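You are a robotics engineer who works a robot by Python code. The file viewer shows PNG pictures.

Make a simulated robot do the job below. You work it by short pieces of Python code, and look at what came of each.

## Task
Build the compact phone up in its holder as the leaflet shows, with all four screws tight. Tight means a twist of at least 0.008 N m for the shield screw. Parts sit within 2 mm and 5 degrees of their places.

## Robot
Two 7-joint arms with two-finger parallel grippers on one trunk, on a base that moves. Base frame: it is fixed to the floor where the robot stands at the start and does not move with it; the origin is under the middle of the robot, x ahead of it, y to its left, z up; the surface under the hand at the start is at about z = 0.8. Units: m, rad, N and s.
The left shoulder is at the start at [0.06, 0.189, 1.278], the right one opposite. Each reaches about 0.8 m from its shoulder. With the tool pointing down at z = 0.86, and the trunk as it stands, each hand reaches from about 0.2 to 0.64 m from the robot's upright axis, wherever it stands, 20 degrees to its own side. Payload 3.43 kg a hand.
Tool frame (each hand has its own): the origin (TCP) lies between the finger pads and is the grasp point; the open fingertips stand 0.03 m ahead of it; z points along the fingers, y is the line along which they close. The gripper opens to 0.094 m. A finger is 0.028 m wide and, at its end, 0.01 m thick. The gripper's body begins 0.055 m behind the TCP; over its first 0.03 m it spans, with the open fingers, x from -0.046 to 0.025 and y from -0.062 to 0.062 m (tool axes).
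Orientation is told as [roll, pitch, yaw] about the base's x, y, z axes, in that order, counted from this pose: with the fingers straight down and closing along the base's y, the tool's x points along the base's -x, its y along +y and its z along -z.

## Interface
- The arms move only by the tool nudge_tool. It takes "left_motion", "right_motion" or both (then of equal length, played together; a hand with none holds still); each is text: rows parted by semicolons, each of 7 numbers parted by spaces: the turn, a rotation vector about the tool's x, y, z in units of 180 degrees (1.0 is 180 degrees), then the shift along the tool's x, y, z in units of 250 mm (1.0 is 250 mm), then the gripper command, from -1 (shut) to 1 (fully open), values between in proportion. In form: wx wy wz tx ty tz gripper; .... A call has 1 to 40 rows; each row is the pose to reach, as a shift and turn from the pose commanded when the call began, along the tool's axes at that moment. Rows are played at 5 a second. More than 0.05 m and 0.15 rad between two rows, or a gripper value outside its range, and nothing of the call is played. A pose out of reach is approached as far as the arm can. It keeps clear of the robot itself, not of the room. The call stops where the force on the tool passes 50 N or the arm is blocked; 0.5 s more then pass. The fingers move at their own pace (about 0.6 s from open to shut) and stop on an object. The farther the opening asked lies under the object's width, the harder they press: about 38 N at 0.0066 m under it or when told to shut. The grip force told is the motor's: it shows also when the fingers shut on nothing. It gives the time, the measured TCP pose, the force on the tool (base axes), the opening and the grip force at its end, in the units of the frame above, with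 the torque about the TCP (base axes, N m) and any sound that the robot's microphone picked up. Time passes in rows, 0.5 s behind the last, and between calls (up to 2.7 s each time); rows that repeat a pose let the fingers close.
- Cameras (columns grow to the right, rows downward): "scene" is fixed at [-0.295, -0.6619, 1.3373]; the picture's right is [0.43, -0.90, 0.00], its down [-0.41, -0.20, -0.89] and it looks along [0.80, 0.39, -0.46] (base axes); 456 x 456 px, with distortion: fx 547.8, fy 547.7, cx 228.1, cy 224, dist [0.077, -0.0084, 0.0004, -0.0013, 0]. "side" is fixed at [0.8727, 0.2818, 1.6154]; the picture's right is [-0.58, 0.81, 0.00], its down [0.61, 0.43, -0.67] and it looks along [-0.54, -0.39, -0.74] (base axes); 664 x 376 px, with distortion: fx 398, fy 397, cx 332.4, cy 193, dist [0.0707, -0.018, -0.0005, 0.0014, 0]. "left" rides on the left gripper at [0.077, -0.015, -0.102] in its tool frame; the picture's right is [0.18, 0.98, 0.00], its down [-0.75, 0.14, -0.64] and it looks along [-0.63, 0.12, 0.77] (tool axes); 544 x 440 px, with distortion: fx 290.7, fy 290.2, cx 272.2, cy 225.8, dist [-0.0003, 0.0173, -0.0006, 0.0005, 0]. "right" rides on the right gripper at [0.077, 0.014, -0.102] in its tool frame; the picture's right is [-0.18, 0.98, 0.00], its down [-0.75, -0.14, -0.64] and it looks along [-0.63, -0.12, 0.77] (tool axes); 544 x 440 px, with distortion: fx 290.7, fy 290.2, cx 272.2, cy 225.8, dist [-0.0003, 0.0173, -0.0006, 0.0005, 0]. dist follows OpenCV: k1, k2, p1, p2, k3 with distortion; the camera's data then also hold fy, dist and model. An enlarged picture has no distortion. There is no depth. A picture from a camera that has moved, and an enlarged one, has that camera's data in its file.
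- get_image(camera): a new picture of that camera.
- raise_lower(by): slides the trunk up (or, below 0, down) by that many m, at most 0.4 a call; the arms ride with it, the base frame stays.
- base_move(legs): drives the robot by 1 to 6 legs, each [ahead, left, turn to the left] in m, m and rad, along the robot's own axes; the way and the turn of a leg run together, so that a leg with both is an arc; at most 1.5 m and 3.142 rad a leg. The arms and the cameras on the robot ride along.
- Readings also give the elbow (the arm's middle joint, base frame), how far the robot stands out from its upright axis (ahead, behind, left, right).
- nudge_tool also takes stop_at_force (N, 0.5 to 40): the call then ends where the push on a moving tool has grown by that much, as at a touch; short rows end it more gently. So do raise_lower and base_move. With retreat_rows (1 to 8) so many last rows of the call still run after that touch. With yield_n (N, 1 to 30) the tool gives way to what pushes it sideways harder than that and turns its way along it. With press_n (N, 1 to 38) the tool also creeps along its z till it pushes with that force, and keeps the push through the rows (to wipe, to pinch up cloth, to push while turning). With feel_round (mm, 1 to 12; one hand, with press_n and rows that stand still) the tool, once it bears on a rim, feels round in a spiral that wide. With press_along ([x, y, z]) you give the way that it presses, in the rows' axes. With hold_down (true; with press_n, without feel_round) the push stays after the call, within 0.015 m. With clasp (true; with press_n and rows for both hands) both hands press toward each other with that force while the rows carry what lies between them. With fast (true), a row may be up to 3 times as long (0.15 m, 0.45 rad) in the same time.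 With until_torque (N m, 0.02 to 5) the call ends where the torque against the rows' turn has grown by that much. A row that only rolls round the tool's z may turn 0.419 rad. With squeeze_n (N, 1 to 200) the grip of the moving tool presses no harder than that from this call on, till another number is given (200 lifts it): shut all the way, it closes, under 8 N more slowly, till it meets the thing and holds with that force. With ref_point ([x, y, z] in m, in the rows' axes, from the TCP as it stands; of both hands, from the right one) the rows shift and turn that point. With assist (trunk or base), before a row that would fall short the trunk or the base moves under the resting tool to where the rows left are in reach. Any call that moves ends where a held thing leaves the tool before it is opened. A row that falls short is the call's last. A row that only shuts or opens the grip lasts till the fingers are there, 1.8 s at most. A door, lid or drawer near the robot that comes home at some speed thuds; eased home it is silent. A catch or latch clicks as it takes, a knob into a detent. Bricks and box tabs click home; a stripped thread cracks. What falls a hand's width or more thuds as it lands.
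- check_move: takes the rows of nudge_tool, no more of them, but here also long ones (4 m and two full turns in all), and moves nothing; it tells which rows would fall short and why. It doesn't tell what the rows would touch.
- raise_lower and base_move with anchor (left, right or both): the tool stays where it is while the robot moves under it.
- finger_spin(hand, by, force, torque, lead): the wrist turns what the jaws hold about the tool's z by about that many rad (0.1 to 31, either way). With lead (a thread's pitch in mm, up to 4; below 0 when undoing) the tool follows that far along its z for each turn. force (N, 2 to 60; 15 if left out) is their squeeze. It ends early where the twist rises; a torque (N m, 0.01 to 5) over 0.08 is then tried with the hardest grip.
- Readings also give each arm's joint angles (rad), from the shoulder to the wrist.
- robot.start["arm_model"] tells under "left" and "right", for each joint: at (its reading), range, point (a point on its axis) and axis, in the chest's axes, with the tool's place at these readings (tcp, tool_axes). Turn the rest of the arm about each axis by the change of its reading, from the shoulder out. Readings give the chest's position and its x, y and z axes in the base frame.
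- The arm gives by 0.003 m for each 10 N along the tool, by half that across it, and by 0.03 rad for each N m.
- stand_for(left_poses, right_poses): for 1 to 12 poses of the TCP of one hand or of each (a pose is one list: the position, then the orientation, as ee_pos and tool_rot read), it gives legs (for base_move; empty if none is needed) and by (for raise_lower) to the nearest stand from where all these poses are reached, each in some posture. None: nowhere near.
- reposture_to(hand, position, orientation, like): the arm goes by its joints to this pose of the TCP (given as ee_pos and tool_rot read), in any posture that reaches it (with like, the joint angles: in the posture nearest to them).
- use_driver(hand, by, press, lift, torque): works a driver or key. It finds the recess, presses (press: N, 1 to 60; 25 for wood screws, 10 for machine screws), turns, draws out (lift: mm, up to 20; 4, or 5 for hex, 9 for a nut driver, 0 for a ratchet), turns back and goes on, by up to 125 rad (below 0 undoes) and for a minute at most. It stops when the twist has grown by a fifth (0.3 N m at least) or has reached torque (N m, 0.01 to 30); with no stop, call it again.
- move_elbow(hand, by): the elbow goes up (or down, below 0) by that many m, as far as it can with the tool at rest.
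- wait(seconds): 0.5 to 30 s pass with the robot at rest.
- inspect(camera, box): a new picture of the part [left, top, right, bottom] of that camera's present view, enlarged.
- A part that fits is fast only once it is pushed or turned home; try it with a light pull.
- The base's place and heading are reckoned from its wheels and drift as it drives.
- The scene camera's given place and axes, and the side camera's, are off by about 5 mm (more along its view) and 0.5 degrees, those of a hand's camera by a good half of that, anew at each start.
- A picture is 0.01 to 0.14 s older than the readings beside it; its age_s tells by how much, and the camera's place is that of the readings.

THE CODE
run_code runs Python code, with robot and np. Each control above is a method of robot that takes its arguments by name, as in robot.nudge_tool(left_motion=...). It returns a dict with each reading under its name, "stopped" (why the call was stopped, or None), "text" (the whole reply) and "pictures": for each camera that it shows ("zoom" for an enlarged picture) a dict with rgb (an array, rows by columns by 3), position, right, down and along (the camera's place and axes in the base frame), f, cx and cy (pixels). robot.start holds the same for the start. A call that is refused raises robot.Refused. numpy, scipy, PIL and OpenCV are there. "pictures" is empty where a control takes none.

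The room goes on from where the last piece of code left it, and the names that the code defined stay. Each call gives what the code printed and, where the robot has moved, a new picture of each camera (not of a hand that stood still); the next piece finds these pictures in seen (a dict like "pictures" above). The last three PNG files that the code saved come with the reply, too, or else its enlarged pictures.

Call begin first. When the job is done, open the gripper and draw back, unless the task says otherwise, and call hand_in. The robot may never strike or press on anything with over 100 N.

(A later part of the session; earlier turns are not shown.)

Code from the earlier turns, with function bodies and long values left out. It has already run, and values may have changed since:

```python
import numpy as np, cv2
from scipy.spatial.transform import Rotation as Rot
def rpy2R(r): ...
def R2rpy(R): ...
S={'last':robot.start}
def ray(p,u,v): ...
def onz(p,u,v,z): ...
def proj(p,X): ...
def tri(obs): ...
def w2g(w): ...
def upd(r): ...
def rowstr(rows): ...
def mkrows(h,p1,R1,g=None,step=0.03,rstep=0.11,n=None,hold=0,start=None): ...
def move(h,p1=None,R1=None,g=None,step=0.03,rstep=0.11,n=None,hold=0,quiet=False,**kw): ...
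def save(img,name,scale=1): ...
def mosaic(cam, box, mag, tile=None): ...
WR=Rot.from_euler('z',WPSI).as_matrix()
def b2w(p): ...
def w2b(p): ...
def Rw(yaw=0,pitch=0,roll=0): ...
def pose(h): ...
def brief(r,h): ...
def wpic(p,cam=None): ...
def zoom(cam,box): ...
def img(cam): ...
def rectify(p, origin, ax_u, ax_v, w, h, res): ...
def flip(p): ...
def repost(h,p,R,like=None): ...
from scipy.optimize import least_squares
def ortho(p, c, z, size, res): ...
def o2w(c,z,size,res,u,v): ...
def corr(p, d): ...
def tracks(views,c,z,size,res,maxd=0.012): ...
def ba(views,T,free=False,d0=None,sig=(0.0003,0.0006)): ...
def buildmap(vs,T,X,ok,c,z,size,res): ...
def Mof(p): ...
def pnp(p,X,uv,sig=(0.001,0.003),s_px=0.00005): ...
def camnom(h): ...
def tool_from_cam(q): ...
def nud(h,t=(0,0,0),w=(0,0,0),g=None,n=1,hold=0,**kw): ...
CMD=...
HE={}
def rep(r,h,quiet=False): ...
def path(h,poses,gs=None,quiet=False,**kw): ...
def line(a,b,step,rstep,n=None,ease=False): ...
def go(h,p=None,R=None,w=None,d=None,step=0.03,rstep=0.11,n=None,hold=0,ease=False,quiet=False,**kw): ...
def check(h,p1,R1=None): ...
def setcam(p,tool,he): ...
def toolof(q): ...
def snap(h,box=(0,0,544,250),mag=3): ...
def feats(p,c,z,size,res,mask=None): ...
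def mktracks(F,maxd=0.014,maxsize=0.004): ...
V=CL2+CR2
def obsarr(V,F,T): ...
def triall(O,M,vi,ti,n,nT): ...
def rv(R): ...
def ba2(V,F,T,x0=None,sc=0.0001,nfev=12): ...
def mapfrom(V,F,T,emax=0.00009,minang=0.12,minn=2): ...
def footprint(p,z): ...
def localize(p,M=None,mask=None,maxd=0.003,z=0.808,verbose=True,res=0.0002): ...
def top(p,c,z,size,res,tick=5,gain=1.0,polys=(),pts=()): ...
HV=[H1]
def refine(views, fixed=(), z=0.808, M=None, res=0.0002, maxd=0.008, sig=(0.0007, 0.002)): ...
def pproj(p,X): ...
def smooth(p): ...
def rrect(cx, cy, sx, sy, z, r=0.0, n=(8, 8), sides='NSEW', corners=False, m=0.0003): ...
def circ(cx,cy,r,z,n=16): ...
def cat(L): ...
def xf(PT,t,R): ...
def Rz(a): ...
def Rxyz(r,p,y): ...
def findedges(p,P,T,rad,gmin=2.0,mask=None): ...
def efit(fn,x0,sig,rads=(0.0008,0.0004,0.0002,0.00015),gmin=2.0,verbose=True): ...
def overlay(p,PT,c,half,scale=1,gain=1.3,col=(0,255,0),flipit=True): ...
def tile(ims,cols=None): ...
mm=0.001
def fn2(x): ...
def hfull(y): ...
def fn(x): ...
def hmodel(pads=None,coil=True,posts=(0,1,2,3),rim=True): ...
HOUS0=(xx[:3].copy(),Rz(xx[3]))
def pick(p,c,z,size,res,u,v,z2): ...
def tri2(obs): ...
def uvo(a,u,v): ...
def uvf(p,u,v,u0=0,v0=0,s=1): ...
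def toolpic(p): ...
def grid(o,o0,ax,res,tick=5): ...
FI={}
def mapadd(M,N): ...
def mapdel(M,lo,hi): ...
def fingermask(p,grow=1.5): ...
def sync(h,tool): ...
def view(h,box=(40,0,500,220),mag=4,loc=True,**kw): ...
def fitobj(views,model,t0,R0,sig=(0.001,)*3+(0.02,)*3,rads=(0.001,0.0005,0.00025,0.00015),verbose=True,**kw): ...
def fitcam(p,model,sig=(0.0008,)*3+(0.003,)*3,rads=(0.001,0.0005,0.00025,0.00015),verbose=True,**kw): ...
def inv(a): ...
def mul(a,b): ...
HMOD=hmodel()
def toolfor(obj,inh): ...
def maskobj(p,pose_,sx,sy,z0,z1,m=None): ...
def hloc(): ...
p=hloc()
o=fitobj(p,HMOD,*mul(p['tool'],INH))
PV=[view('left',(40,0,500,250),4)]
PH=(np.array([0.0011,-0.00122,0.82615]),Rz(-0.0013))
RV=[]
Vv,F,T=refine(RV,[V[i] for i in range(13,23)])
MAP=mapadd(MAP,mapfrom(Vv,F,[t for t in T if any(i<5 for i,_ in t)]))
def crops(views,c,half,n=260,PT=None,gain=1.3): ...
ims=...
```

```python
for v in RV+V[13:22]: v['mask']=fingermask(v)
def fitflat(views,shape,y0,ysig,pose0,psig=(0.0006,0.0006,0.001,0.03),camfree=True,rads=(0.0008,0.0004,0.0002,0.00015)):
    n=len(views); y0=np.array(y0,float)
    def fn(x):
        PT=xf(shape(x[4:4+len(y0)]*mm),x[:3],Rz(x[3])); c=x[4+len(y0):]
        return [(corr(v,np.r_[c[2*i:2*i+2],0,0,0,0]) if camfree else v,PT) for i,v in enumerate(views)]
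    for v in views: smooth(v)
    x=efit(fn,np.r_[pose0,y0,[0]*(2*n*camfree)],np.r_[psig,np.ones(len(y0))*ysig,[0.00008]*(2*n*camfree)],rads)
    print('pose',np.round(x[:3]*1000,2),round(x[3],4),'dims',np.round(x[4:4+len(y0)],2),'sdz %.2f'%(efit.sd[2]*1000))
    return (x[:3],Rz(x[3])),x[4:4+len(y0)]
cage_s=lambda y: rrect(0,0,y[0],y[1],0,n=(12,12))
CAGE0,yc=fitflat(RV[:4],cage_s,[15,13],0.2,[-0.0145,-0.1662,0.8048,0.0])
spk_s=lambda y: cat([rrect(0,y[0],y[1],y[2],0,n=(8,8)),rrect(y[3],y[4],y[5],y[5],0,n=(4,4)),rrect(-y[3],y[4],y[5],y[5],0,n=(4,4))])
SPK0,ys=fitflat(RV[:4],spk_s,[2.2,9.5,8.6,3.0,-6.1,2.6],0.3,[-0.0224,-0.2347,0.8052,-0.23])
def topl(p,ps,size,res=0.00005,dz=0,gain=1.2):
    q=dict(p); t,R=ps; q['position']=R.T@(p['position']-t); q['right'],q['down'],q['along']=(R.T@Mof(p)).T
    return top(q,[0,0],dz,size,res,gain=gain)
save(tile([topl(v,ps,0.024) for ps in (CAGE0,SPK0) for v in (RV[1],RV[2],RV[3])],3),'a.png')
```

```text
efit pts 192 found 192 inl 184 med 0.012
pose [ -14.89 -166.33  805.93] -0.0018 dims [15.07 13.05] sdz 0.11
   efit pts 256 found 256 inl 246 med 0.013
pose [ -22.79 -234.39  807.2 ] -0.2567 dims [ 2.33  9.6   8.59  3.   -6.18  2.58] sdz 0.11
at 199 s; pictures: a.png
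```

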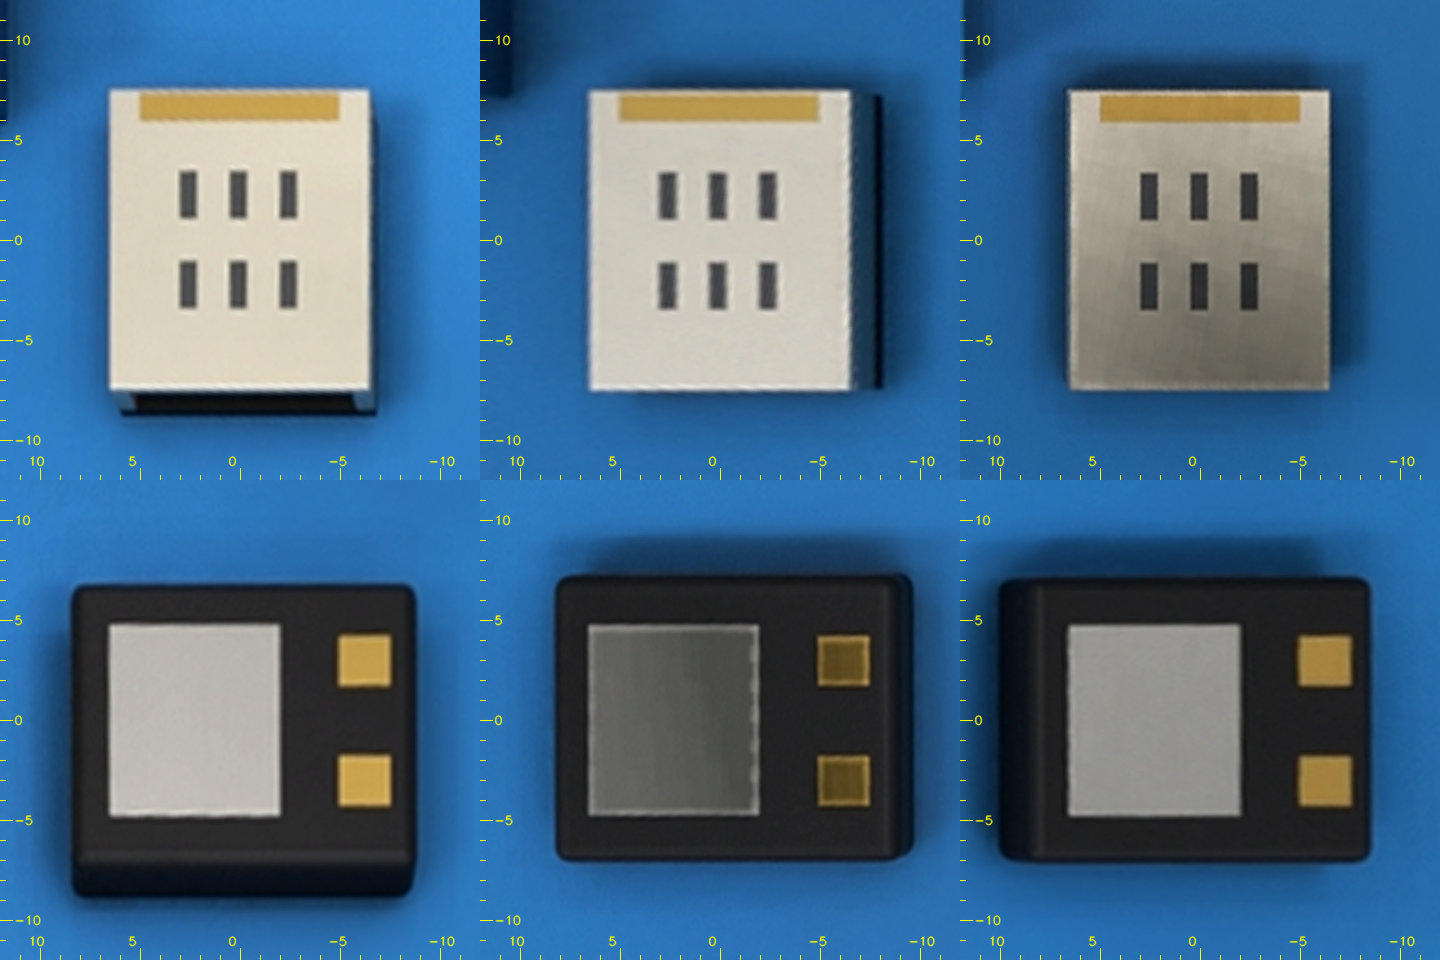

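```python
p=FI['right']; ims=[]
for sg in (-1,1):
    o=rectify(p,[0.014,sg*0.04,0.005],[0,sg,0],[0,0,1],0.028,0.03,0.00007)
    ims.append(grid(np.clip(o*1.8,0,255).astype(np.uint8),(0.04,0.005),(1,1),0.00007))
save(tile(ims),'a.png')
# ribs seen from two opposite sides
save(tile([topl(v,mul(HOUS0,(np.array([-0.008,-0.047,0]),np.eye(3))),0.03,0.00005,gain=1.8) for v in (HV[3],HV[1])]),'b.png')
print([np.round(v['position']-HOUS0[0],4) for v in (HV[3],HV[1])])
```

```text
[array([-0.0125,  0.0403,  0.1692]), array([-0.0659, -0.0102,  0.1841])]
at 199 s; pictures: a.png, b.png
```

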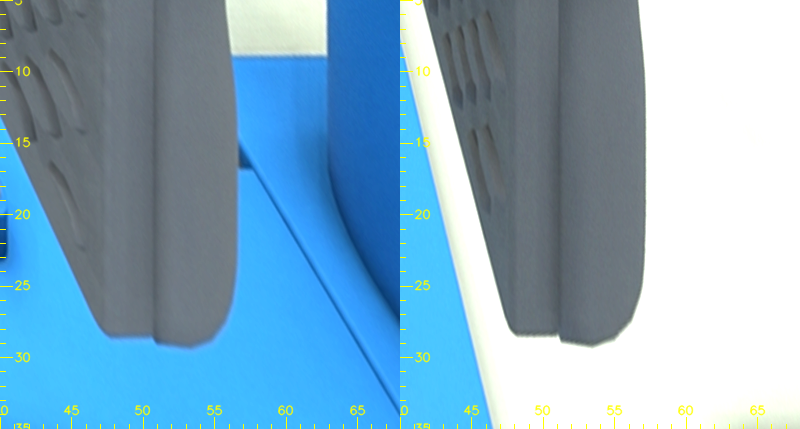

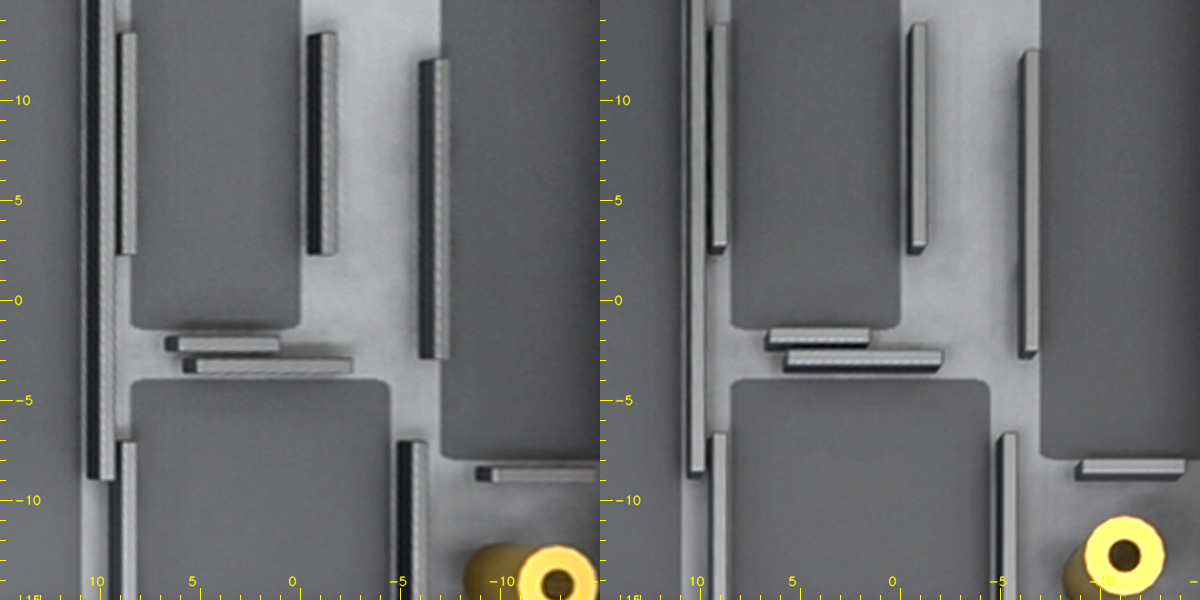

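```python
def rep(r,h,quiet=False):
    p,R=pose(h); c,Rc=CMD[h]
    known=('time','left_','right_','trunk','robot x','stands','chest','stopped in')
    ex=[l for l in r['text'].split('\n') if not l.startswith(known) and 'joints allow' not in l]
    F=r.get(h+'_mean force',r[h+'_force'])
    if not quiet or r['stopped'] or ex:
        print('%s t=%.0f cmd'%(h[0].upper(),r['time']),np.round(c*1000,2),np.round(R2rpy(Rc),3),'rd-cmd',np.round((p-c)*1000,1),'F',np.round(WR.T@np.array(F),1),'w=%.1f gf=%.1f'%(r[h+'_gripper_width']*1000,r[h+'_gripper_force']),('STOP: %s'%r['stopped'][:90]) if r['stopped'] else '',('| '+' | '.join(ex)) if ex else '')
def force(h,s=1.0):
    r=upd(robot.wait(seconds=s)); return WR.T@np.array(r.get(h+'_mean force',r[h+'_force']))
def hview(h,model=None,box=(60,0,480,250),mag=4,verbose=True,masks=(),**kw):
    p=snap(h,box,mag); p['mask']=fingermask(p)
    for a in masks: maskobj(p,*a)
    return fitcam(p,xf(HMOD if model is None else model,*PH),verbose=verbose,**kw)
def blank(): save(np.zeros((8,8,3)),'z.png')
sync('right',RV[4]['tool'])
go('right',[0.0,-0.05,0.90],Rw(0),w=0.02,quiet=True)
go('right',[-0.0024,-0.0077,0.8585],step=0.015,hold=1)
p=hview('right'); sync('right',p['tool'])
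go('right',[-0.0024,-0.0077,0.8585],Rw(0),hold=1,quiet=True)
p=hview('right'); sync('right',p['tool'])
for k in range(7):
    go('right',d=[0,0,-0.0005],hold=4,quiet=True); F=S['last']['right_mean force']
    p=hview('right',box=(130,0,410,220),verbose=False); t,R=p['tool']
    tips=np.array([(a*0.014,b*0.02,0.03) for a in (-1,1) for b in (-1,1)])@R.T+t
    print(np.round(CMD['right'][0][2]*1000,2),'tcp z',np.round(t[2]*1000,2),'tip corners over floor',np.round((tips[:,2]-PH[0][2])*1000,2),F,efit.inl)
    if F[2]>3: break
go('right',d=[0,0,0.03],step=0.01,quiet=True)
blank()
```

```text
R t=203 cmd [ -2.4  -7.7 858.5] [ 0.  0. -0.] rd-cmd [-0.1  1.8  0.5] F [-0.7 -0.5 -0.7] w=20.3 gf=0.1  
   cam inl 185/1150 tool [ -1.87  -7.19 857.97] [-0.002   0.0034 -0.0076] -cmd [ 0.53  0.51 -0.53] [-2.   3.4 -7.6] sd [0.01 0.02 0.01 0.41 0.32 0.23]
   cam inl 338/1150 tool [ -1.97  -7.49 859.21] [-0.0033 -0.0018  0.0044] -cmd [0.43 0.21 0.71] [-3.3 -1.9  4.3] sd [0.01 0.01 0.01 0.25 0.29 0.12]
858.71 tcp z 859.34 tip corners over floor [3.2  3.21 3.18 3.19] [-0.17, 0.03, 0.09] 434
858.21 tcp z 858.51 tip corners over floor [2.37 2.37 2.35 2.35] [0.24, -0.07, -0.13] 437
857.71 tcp z 858.18 tip corners over floor [2.1  1.66 2.4  1.97] [0.09, -0.06, 0.1] 212
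857.21 tcp z 857.57 tip corners over floor [1.54 1.33 1.51 1.31] [-0.1, -0.09, -0.43] 265
856.71 tcp z 857.02 tip corners over floor [0.89 0.89 0.86 0.86] [0.03, -0.13, 0.09] 426
856.21 tcp z 856.9 tip corners over floor [0.87 0.67 0.84 0.63] [0.28, -0.19, 0.1] 265
855.71 tcp z 856.07 tip corners over floor [ 0.03 -0.17  0.01 -0.19] [-0.22, 0.18, -0.01] 264
at 212 s; pictures: scene, right, side, z.png
```

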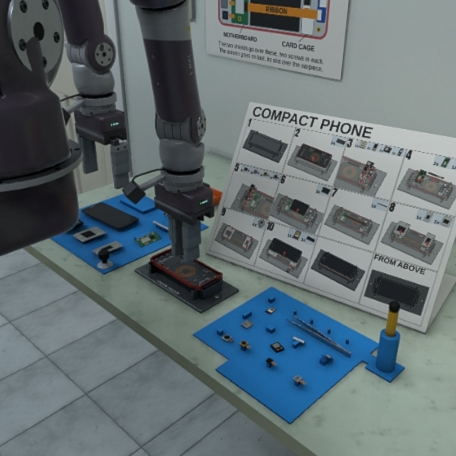

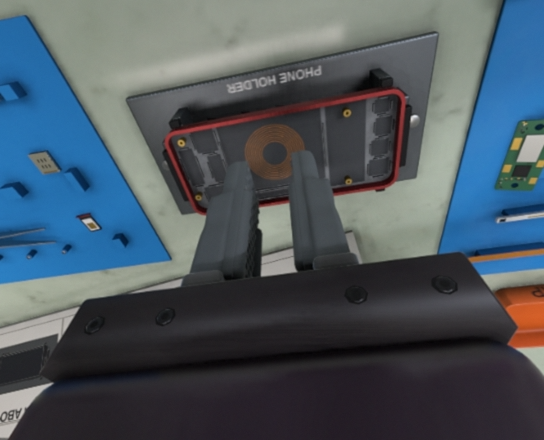

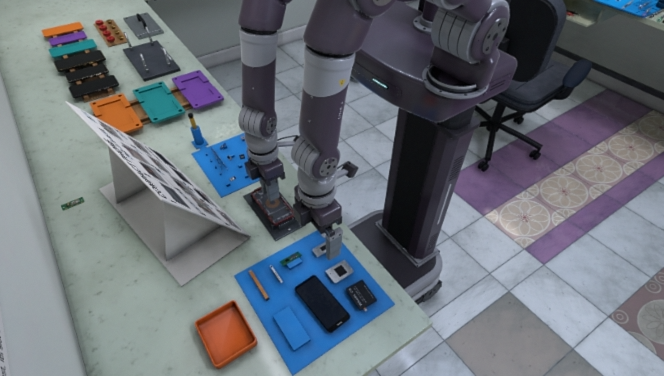

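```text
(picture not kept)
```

```python
def xf(M,t,R): return (M[0]@R.T+t,M[1]@R.T)+tuple(M[2:])
def cat(L):
    if any(len(a)>2 for a in L): L=[a if len(a)>2 else (a[0],a[1],np.zeros((len(a[0]),3))) for a in L]
    return tuple(np.vstack([a[k] for a in L]) for k in range(len(L[0])))
def sub(M,k): return tuple(a[k] for a in M)
def normals(p,P,T):
    uv,dep=pproj(p,P); uv2,_=pproj(p,P+T*1e-4); t=uv2-uv; t/=np.linalg.norm(t,axis=1)[:,None]+1e-12; return uv,dep,t,np.c_[t[:,1],-t[:,0]]
def profiles(p,M,rp):
    uv,dep,t,n=normals(p,M[0],M[1]); ss=np.arange(-np.ceil(rp)-1,np.ceil(rp)+1.01,0.5); im=smooth(p); acc=0
    for o in (-2,0,2):
        q=(uv[:,None,:]+ss[None,:,None]*n[:,None,:]+o*t[:,None,:]).astype(np.float32)
        acc=acc+cv2.remap(im,q[...,0],q[...,1],cv2.INTER_LINEAR,borderMode=cv2.BORDER_REPLICATE)/3
    gv=(acc[:,2:]-acc[:,:-2])/np.sqrt(3); g=np.linalg.norm(gv,axis=2)
    if len(M)>2:
        E=M[2]; has=np.linalg.norm(E,axis=1)>0; d=np.einsum('nsk,nk->ns',gv,E); g=np.where(has[:,None],np.where(d>0.5*g,d,0),g)
    H,W=im.shape[:2]; ok=(uv[:,0]>rp+6)&(uv[:,0]<W-rp-6)&(uv[:,1]>rp+6)&(uv[:,1]<H-rp-6)&(dep>0)
    if p.get('mask') is not None: ok&=p['mask'][np.clip(uv[:,1].astype(int),0,H-1),np.clip(uv[:,0].astype(int),0,W-1)]>0
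    return uv,dep,n,ss[1:-1],g,gv,ok
def findedges(p,M,rad,gmin=1.5):
    dep=pproj(p,M[0])[1]; rp=max(rad*p['f']/np.median(dep),1.5)
    uv,dep,n,s,g,gv,ok=profiles(p,M,rp)
    pk=np.zeros_like(g,bool); pk[:,1:-1]=(g[:,1:-1]>=g[:,:-2])&(g[:,1:-1]>g[:,2:])
    sc=np.sqrt(g)*np.exp(-0.5*(s/(rp*0.7))**2)[None]*pk*(g>gmin); j=np.clip(sc.argmax(1),1,len(s)-2); i=np.arange(len(uv))
    a,b,c=g[i,j-1],g[i,j],g[i,j+1]; off=s[j]+0.5*np.clip(0.5*(a-c)/(a-2*b+c-1e-9),-1,1)
    findedges.gv=gv[i,j]; findedges.off=off*dep/p['f']; findedges.vis=ok
    return uv+off[:,None]*n,n,ok&(sc.max(1)>0),dep/p['f']
def efit(fn,x0,sig,rads=(0.0008,0.0004,0.0002,0.00015),gmin=1.5,verbose=True,xs=None):
    x0=np.array(x0,float); sig=np.array(sig,float)*np.ones(len(x0)); x=x0.copy() if xs is None else np.array(xs,float)
    for rad in rads:
        E=[];nv=0
        for p,M in fn(x): E.append(findedges(p,M,rad,gmin)); nv+=findedges.vis.sum()
        sc=max(rad/5,0.00003)
        def res(y,raw=False):
            e=np.concatenate([(np.sum((pproj(p,M[0])[0]-q)*n,1)*k)[ok] for (p,M),(q,n,ok,k) in zip(fn(x0+y*sig),E)])
            if raw: return e
            e=e/sc; return np.r_[np.sign(e)*np.sqrt(np.log1p(e*e)),y]
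        s=least_squares(res,(x-x0)/sig,max_nfev=12*(len(x)+1),method='lm'); x=x0+s.x*sig
    e=res(s.x,True)
    efit.sd=np.sqrt(np.diag(np.linalg.inv(s.jac.T@s.jac)))*sig; efit.inl=int((np.abs(e)<0.00007).sum()); efit.n=int(nv)
    if verbose: print('   efit vis %d found %d inl %d med %.3f'%(nv,len(e),efit.inl,np.median(np.abs(e))*1000))
    return x
def coarse(p,M,rad=0.002,tol=0.0002):
    # best picture shift of the model; returns the 3D shift (across the view) and score
    dep=pproj(p,M[0])[1]; k=p['f']/np.median(dep); rp=rad*k*1.45
    uv,dep,n,s,g,gv,ok=profiles(p,M,rp)
    if ok.sum()<5: return np.zeros(3),0
    g=np.minimum(g[ok],8.).astype(np.float32); n=n[ok]; w=max(1,int(tol*k*2))|1
    g=cv2.GaussianBlur(cv2.dilate(g,np.ones((1,w))),(0,0),sigmaX=w/2,sigmaY=0.01)
    st=np.arange(-rad*k,rad*k+0.1,max(1.0,tol*k/2)); du,dv=np.meshgrid(st,st); D=np.c_[du.ravel(),dv.ravel()]
    idx=np.clip(np.round((D@n.T-s[0])*2).astype(int),0,len(s)-1); sc=g[np.arange(len(n))[None],idx].mean(1); b=sc.argmax()
    return (D[b,0]*p['right']+D[b,1]*p['down'])/k,sc[b]
def learn(M,items,minfrac=0.5):
    # items: (view, pose); keeps points whose edge colour step is consistent
    A=np.zeros((len(M[0]),3)); c=np.zeros(len(M[0])); nv=np.zeros(len(M[0]))
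    for v,ps in items:
        q,n,ok,k=findedges(v,xf(M[:2],*ps),0.00015); ok=ok&(np.abs(findedges.off)<0.00009); gv=findedges.gv
        A[ok]+=gv[ok]/np.linalg.norm(gv[ok],axis=1)[:,None]; c+=ok; nv+=findedges.vis
    nr=np.linalg.norm(A,axis=1); keep=(c>0)&(c>=minfrac*nv)
    E=np.where((nr>0.75*c)[:,None],A/np.maximum(nr,1e-9)[:,None],0)
    return M[0][keep],M[1][keep],E[keep]
def fitobj(views,model,t0,R0,sig=(0.001,)*3+(0.02,)*3,rads=(0.0005,0.0003,0.0002,0.00015),verbose=True,rad0=0.002,plane=None,**kw):
    if isinstance(views,dict): views=[views]
    t0=np.array(t0,float); xs=np.zeros(6)
    if rad0:
        d,_=coarse(views[0],xf(model,t0,R0),rad0); ray_=t0-views[0]['position']; S2=np.array(sig[:3])**2
        lam=-np.sum(d*ray_/S2)/np.sum(ray_*ray_/S2); xs[:3]=d+lam*ray_
    def ps(x): return t0+x[:3],Rot.from_rotvec(x[3:]).as_matrix()@R0
    x=efit(lambda x:[(v,xf(model,*ps(x))) for v in views],np.zeros(6),sig,rads,verbose=False,xs=xs,**kw); t,R=ps(x)
    if verbose: print('   obj inl %d/%d'%(efit.inl,efit.n),np.round(t*1000,2),'rpy',np.round(Rot.from_matrix(R).as_euler('xyz'),4),'sd',np.round(efit.sd*1000,2))
    return t,R
def fitcam(p,model,sig=(0.0008,)*3+(0.003,)*3,rads=(0.0006,0.0004,0.00025,0.00015),verbose=True,rad0=0.002,**kw):
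    t0,R0_=toolof(p); smooth(p); best=None
    def cam(x): return setcam(p,(t0+x[:3],Rot.from_rotvec(x[3:]).as_matrix()@R0_),HE[p['cam']])
    for tr in range(4):
        xs=np.zeros(6); xs[:3]=p['along']*[0,0.0012,-0.0012,0][tr]
        if rad0: xs[:3]-=coarse(cam(xs),model,rad0,0.00025)[0]
        x=efit(lambda x:[(cam(x),model)],np.zeros(6),sig,rads if tr<3 else (0.001,0.0008)+tuple(rads),verbose=False,xs=xs,**kw)
        if best is None or efit.inl>best[1]: best=(x,efit.inl,efit.n,efit.sd)
        if best[1]>0.62*best[2]: break
    q=cam(best[0]); q['tool']=toolof(q); t,R=q['tool']; q['q_fit']=best[1]/max(best[2],1); efit.inl,efit.n=best[1:3]
    if verbose or q['q_fit']<0.5: print('   cam inl %d/%d tool'%best[1:3],np.round(t*1000,2),np.round(R2rpy(R),4),'-cmd',np.round((t-p['cmd'][0])*1000,2),np.round(rv(R@p['cmd'][1].T)*1000,1))
    return q
def overlay(p,PT,c,half,scale=1,gain=1.3,col=(0,255,0),flipit=True):
    uv,dep=pproj(p,np.array([c],float)); hp=half*p['f']/dep[0]; u0,v0=uv[0]-hp; n=int(round(2*hp*scale))
    M=np.array([[scale,0,-u0*scale],[0,scale,-v0*scale]]); o=cv2.warpAffine(np.clip(p['rgb']*gain,0,255).astype(np.uint8),M,(n,n),flags=cv2.INTER_CUBIC)
    if PT is not None:
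        for u,v in np.clip((pproj(p,PT[0])[0]-[u0,v0])*scale,-1e4,1e4): cv2.circle(o,(int(u*16),int(v*16)),14,col,-1,cv2.LINE_AA,4)
    return np.ascontiguousarray(o[::-1,::-1]) if flipit else o
HM_raw=hmodel()
HMOD=learn(HM_raw,[(v,HOUS0) for v in HV]+[(v,PH) for v in PV]); print(len(HMOD[0]),(np.linalg.norm(HMOD[2],axis=1)>0).sum())
go('right',[-0.0024,-0.0077,0.8565],Rw(0),step=0.01,hold=1)
for k in range(6):
    p=hview('right',verbose=False); t,R=p['tool']; F=S['last'].get('right_mean force')
    tips=np.array([(a*0.014,b*0.02,0.03) for a in (-1,1) for b in (-1,1)])@R.T+t
    print(np.round(CMD['right'][0][2]*1000,2),'tcp',np.round(t*1000,2),'tip corners over floor',np.round((tips[:,2]-PH[0][2])*1000,2),F,efit.inl,efit.n)
    if F is not None and F[2]>3: break
    go('right',d=[0,0,-0.0005],hold=4,quiet=True)
go('right',d=[0,0,0.03],step=0.01,quiet=True)
save(overlay(p,xf(HMOD,*PH),PH[0],0.07,0.8),'a.png')
```

```text
1087 1020
R t=213 cmd [ -2.4  -7.7 856.5] [-0.  0. -0.] rd-cmd [ 0.1 -0.5  0.1] F [-0.3 -0.2  0.4] w=20.3 gf=0.0  
856.5 tcp [ -2.29  -8.35 856.5 ] tip corners over floor [0.12 0.53 0.17 0.58] [-0.22, 0.18, -0.01] 535 647
856.0 tcp [ -2.29  -8.35 856.76] tip corners over floor [0.39 0.81 0.4  0.82] [-0.4, 0.15, -0.23] 532 647
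855.5 tcp [ -2.21  -8.41 856.2 ] tip corners over floor [-0.16  0.25 -0.15  0.26] [-0.12, 0.42, 0.64] 532 648
855.0 tcp [ -2.21  -8.41 856.14] tip corners over floor [-0.21  0.18 -0.2   0.19] [-0.66, 0.17, 2.27] 535 648
854.5 tcp [ -2.15  -8.25 856.04] tip corners over floor [-0.28  0.02 -0.23  0.06] [-2.7, 0.18, 5.17] 531 647
at 219 s; pictures: scene, side, a.png
```

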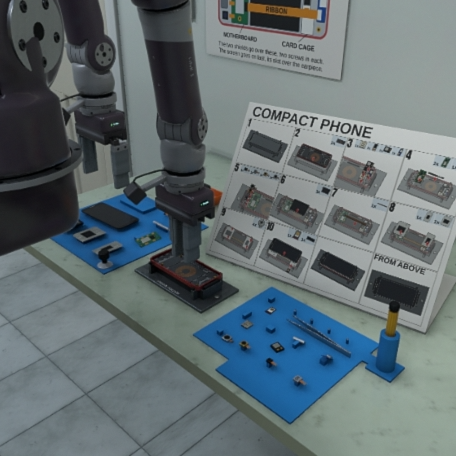

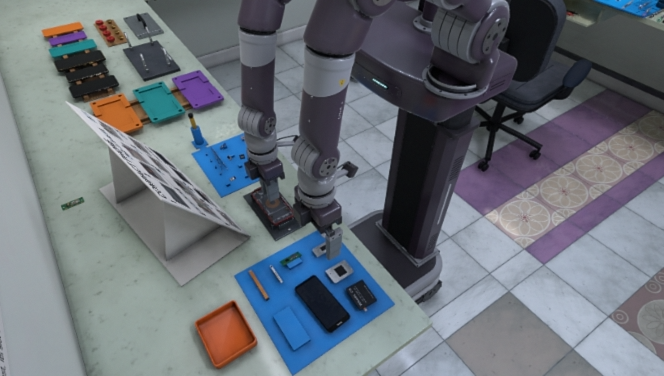

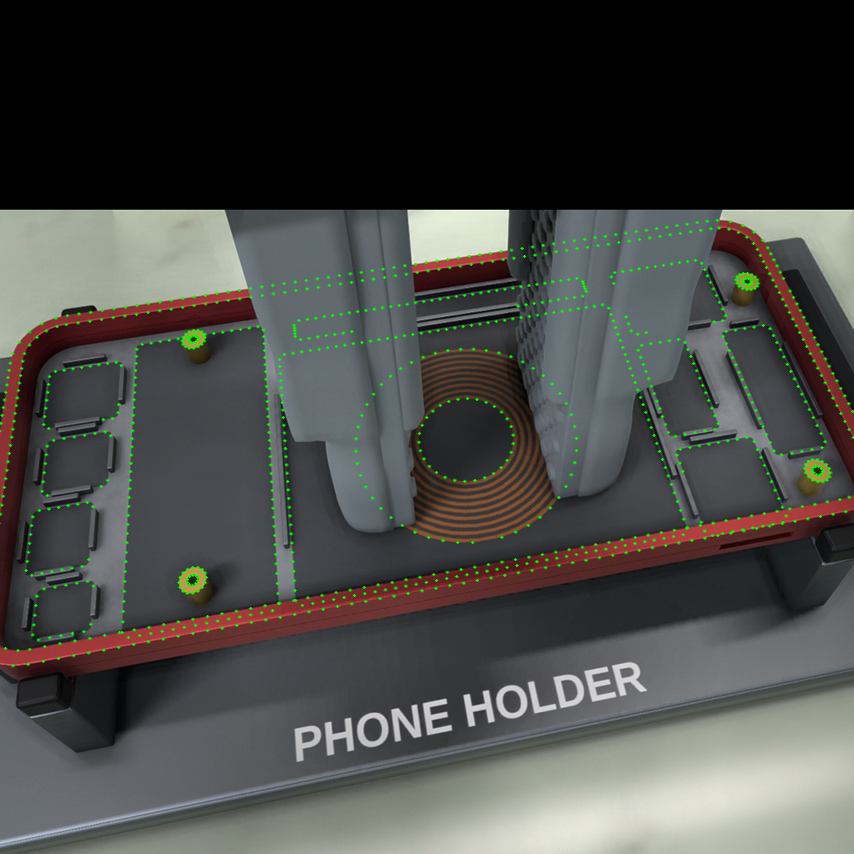

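```python
sync('right',(p['tool'][0]+[0,0,0.0285],p['tool'][1]))
a=(RV[0],[0.0,-0.22],0.805,(0.17,0.2),0.00015)
PED={}
rect_s=lambda y: rrect(0,0,y[0],y[1],0,n=(8,8))
for n,(u0,u1,v0,v1) in dict(tray=(177,223,100,171),cage=(180,219,492,604),spk=(503,581,516,580),vib=(867,904,507,589),chg=(1200,1257,516,582),silver=(172,224,934,986)).items():
    A=pick(*a,u0,v0,0.811);B_=pick(*a,u1,v1,0.811); c=(A+B_)/2; d=(A-B_)*1000
    print(n,end=' '); PED[n]=fitflat(RV,rect_s,d[:2],0.3,[*c,0],psig=(0.0005,0.0005,0.0007,0.003),rads=(0.0005,0.0003,0.0002,0.00015))
ims=[]
for c in ([-0.061,-0.170,0.806],[-0.06,-0.204,0.813],[-0.06,-0.254,0.813],[-0.06,-0.304,0.813]):
    ims+=crops([RV[1],RV[2],RV[3],V[14],V[18]],c,0.014,240)
save(tile(ims,5),'a.png')
```

```text
tray    efit vis 66 found 63 inl 61 med 0.010
pose [  60.51 -151.32  810.86] -0.002 dims [10.39  6.82] sdz 0.13
cage    efit vis 118 found 115 inl 103 med 0.017
pose [   0.57 -151.25  810.88] -0.0002 dims [16.28  5.59] sdz 0.12
spk    efit vis 160 found 158 inl 138 med 0.018
pose [   0.51 -201.22  810.89] -0.0003 dims [ 9.38 11.37] sdz 0.10
vib    efit vis 160 found 159 inl 142 med 0.016
pose [   0.44 -251.22  810.98] -0.0015 dims [12.05  5.46] sdz 0.10
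chg    efit vis 74 found 60 inl 53 med 0.016
pose [   0.39 -301.28  810.96] -0.0016 dims [9.76 8.52] sdz 0.19
silver    efit vis 115 found 113 inl 102 med 0.016
pose [ -59.36 -151.18  810.88] 0.0 dims [7.36 7.74] sdz 0.11
at 219 s; pictures: a.png
```

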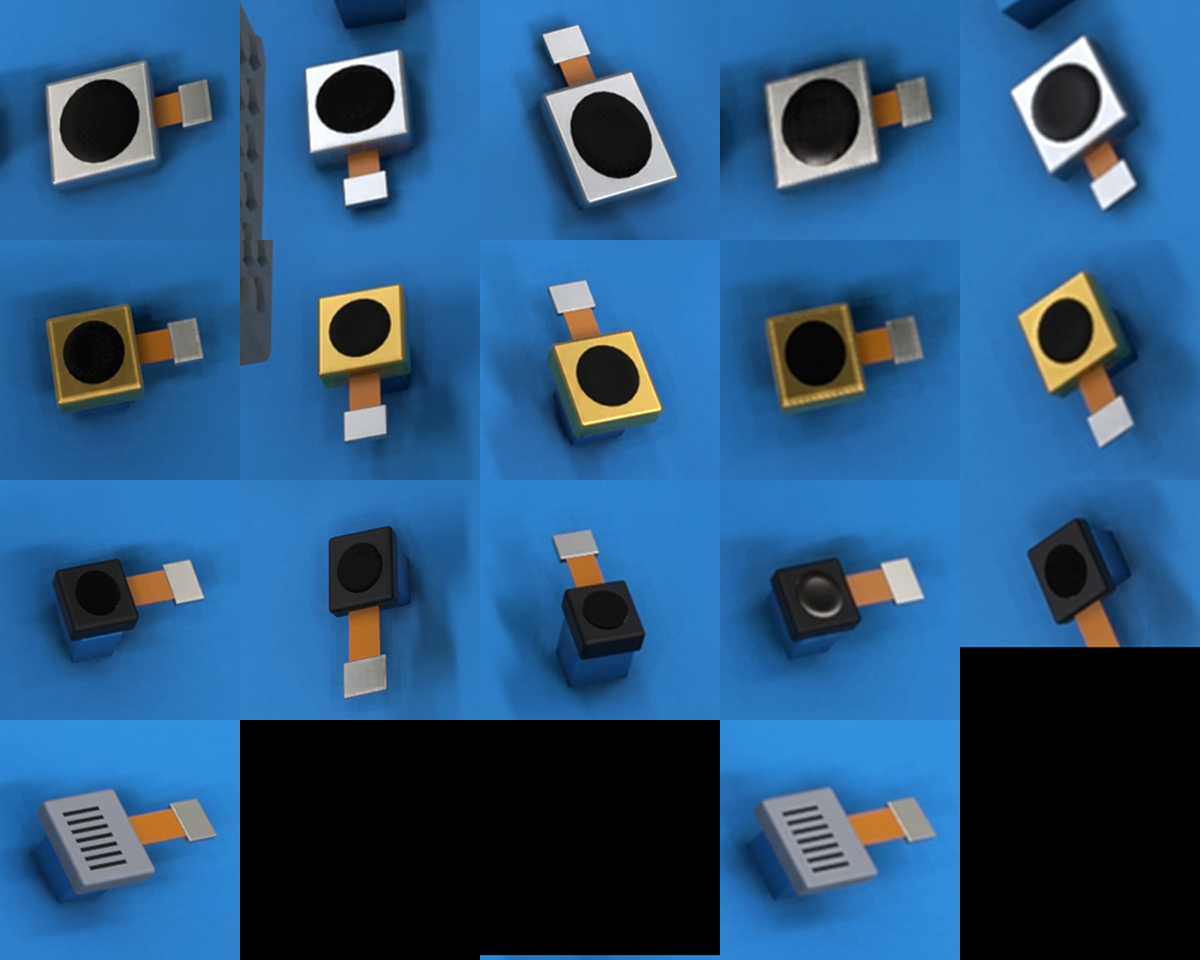

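```python
MATZ=0.80305
I3=np.eye(3)
def withE(M,views,ps=(np.zeros(3),np.eye(3)),**k): return learn(M,[(v,ps) for v in views],**k)
PEDM=withE(cat([xf(rrect(0,0,d[0]*mm,d[1]*mm,0,n=(10,10)),*ps) for ps,d in PED.values()]),RV)
MOD={}; POSE={}
MOD['cage']=withE(cat([rrect(0,0,15.05*mm,13.03*mm,0,n=(14,12)),rrect(6.65*mm,0,1.3*mm,10*mm,0,n=(2,8),sides='S')]+[rrect(a*2.25*mm,b*2.5*mm,2.4*mm,0.85*mm,0,n=(3,1),m=0.0004) for a in (-1,1) for b in (-1,0,1)]),RV[:4],CAGE0); POSE['cage']=CAGE0
POSE['speaker']=mul(SPK0,(np.array([0,-0.00017,0]),I3))
MOD['speaker']=withE(cat([rrect(0,2.5*mm,9.6*mm,8.6*mm,0,n=(10,10))]+[rrect(a*3*mm,-6.01*mm,2.58*mm,2.58*mm,0,n=(4,4)) for a in (-1,1)]),RV[:4],POSE['speaker'])
print([len(m[0]) for m in (PEDM,MOD['cage'],MOD['speaker'])])
def mview(h,extra=(),box=(110,0,440,240),mag=5,verbose=True,base=None,**kw):
    p=snap(h,box,mag); p['mask']=fingermask(p,1.0)
    return fitcam(p,cat([PEDM if base is None else base]+[xf(MOD[n],*POSE[n]) for n in extra]),verbose=verbose,**kw)
def servo(h,target,loc,tol=(0.00015,0.00015,0.00015),rtol=0.006,it=5,first=True,w=None,verbose=True):
    p=None
    for k in range(it+1):
        if k>0 or first: go(h,*target,step=0.008,hold=1,quiet=True,w=w)
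        p=loc(); t,R=p['tool']; e=t-target[0]; er=rv(R@target[1].T)
        if verbose: print('   servo err',np.round(e*1000,2),np.round(er*1000,1),'fit %d/%d'%(efit.inl,efit.n))
        if p.get('q_fit',1)<0.4: print('   POOR FIT'); return p
        if np.all(np.abs(e)<tol) and np.abs(er).max()<rtol:
            sync(h,p['tool']); return p
        if k<it:
            # correct the turn only in part, as it jitters
            sync(h,(t,Rot.from_rotvec(er*(0.7 if np.abs(er).max()>0.003 else 0)).as_matrix()@target[1]))
    sync(h,p['tool']); print('   servo not settled'); return p
go('right',[-0.02,-0.10,0.90],Rw(0),w=0.02,quiet=True)
Tg=(np.array([-0.0235,POSE['cage'][0][1],MATZ+0.0012+0.0299]),Rw(0))
go('right',Tg[0]+[0,0,0.03],Tg[1],quiet=True)
p=servo('right',(Tg[0]+[0,0,0.0095],Tg[1]),lambda:mview('right',['cage','speaker'],verbose=False),tol=(0.0004,)*3,it=2)
p=servo('right',Tg,lambda:mview('right',['cage','speaker'],verbose=False),tol=(0.0004,0.00025,0.0002))
save(overlay(p,cat([PEDM,xf(MOD['cage'],*POSE['cage'])]),POSE['cage'][0],0.03,1.2),'a.png')
```

```text
[224, 82, 72]
   servo err [ 0.33 -0.47  0.1 ] [-2.4 -1.3 -6.3] fit 133/218
   servo err [ 0.1   0.5  -0.56] [-2.5 -0.6  2.7] fit 133/221
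   servo err [-0.21 -0.05 -0.2 ] [-2.9 -0.2  2.3] fit 136/221
   servo err [-0.04  0.31  1.01] [-3.5  0.4  1.8] fit 123/209
   servo err [-0.03  0.22  0.87] [-4.1 -0.2  1.8] fit 122/209
   servo err [-0.06 -0.8  -1.67] [ 1.6  1.2 -4. ] fit 117/192
   servo err [ 0.16  0.08 -0.51] [ 1.6  0.3 -3.8] fit 123/206
   servo err [ 0.23  0.08 -0.48] [ 1.8  0.3 -3.8] fit 123/207
   servo err [-0.28  0.27  0.84] [1.4 1.8 5.4] fit 124/209
   servo not settled
at 227 s; pictures: scene, right, side, a.png
```

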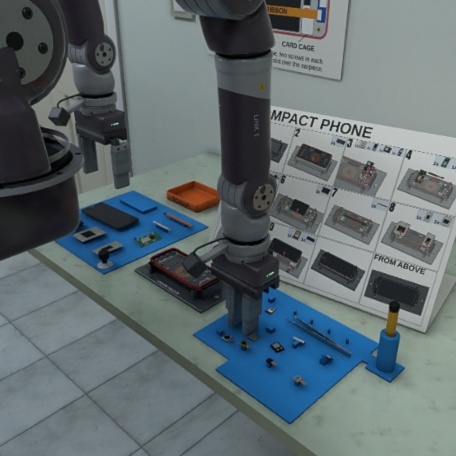

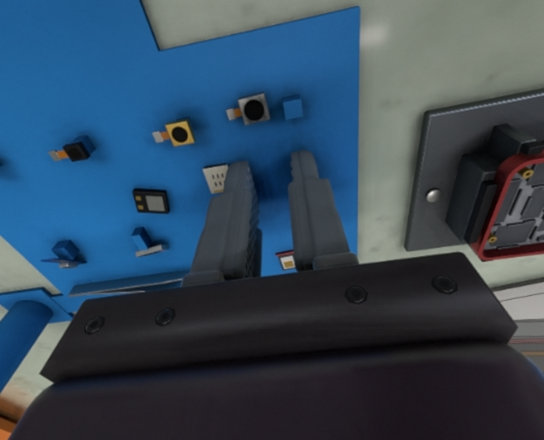

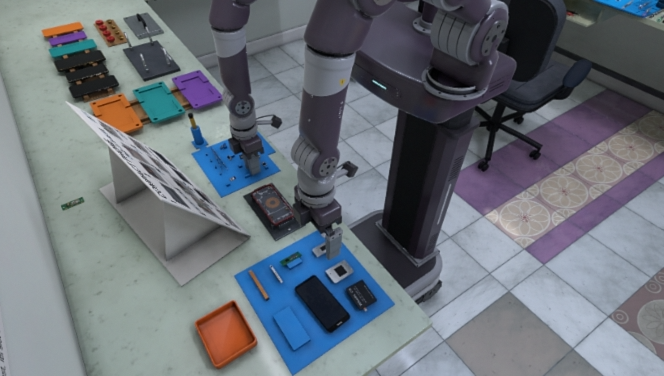

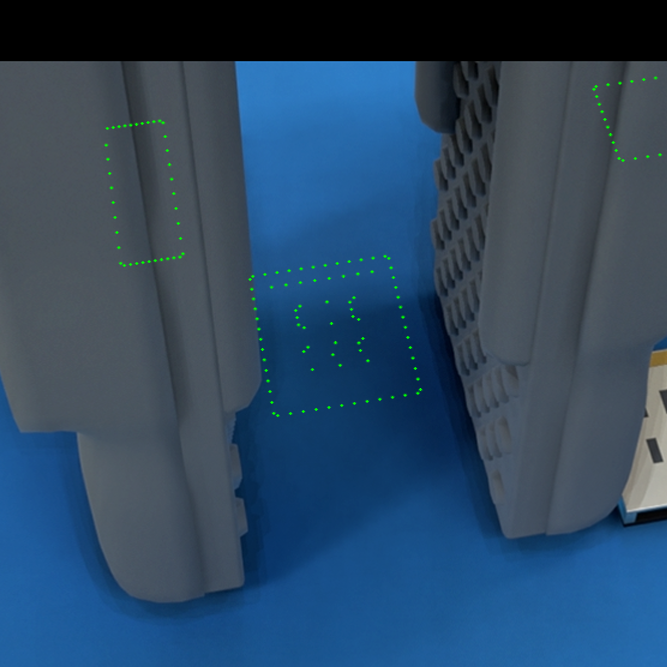

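```python
print(S['last']['right_force'])
save(flip(p),'b.png',0.6)
go('right',d=[0,0,0.02],step=0.005,hold=1)
go('right',[-0.02,-0.215,0.895],Rw(0),w=0.094,hold=1)
p=mview('right',['speaker'],box=(60,0,500,230),mag=4)
save(top(p,[-0.01,-0.22],0.805,(0.16,0.2),0.0002,tick=10,gain=1.2),'a.png')
```

```text
[0.4, 0.2, -0.5]
R t=229 cmd [ -23.78 -166.06  854.99] [0.001 0.002 0.005] rd-cmd [-0.4 -1.4  1.4] F [-0.2 -0.2  0.8] w=20.3 gf=0.0  
R t=230 cmd [ -20. -215.  895.] [0. 0. 0.] rd-cmd [-0.8 -1.   2.2] F [-0.5 -0.2  0.1] w=93.8 gf=0.1  
   cam inl 203/229 tool [ -20.45 -215.59  896.4 ] [ 0.0115  0.0002 -0.0001] -cmd [-0.45 -0.59  1.4 ] [11.5  0.2 -0.1]
at 230 s; pictures: scene, right, side, b.png, a.png
```

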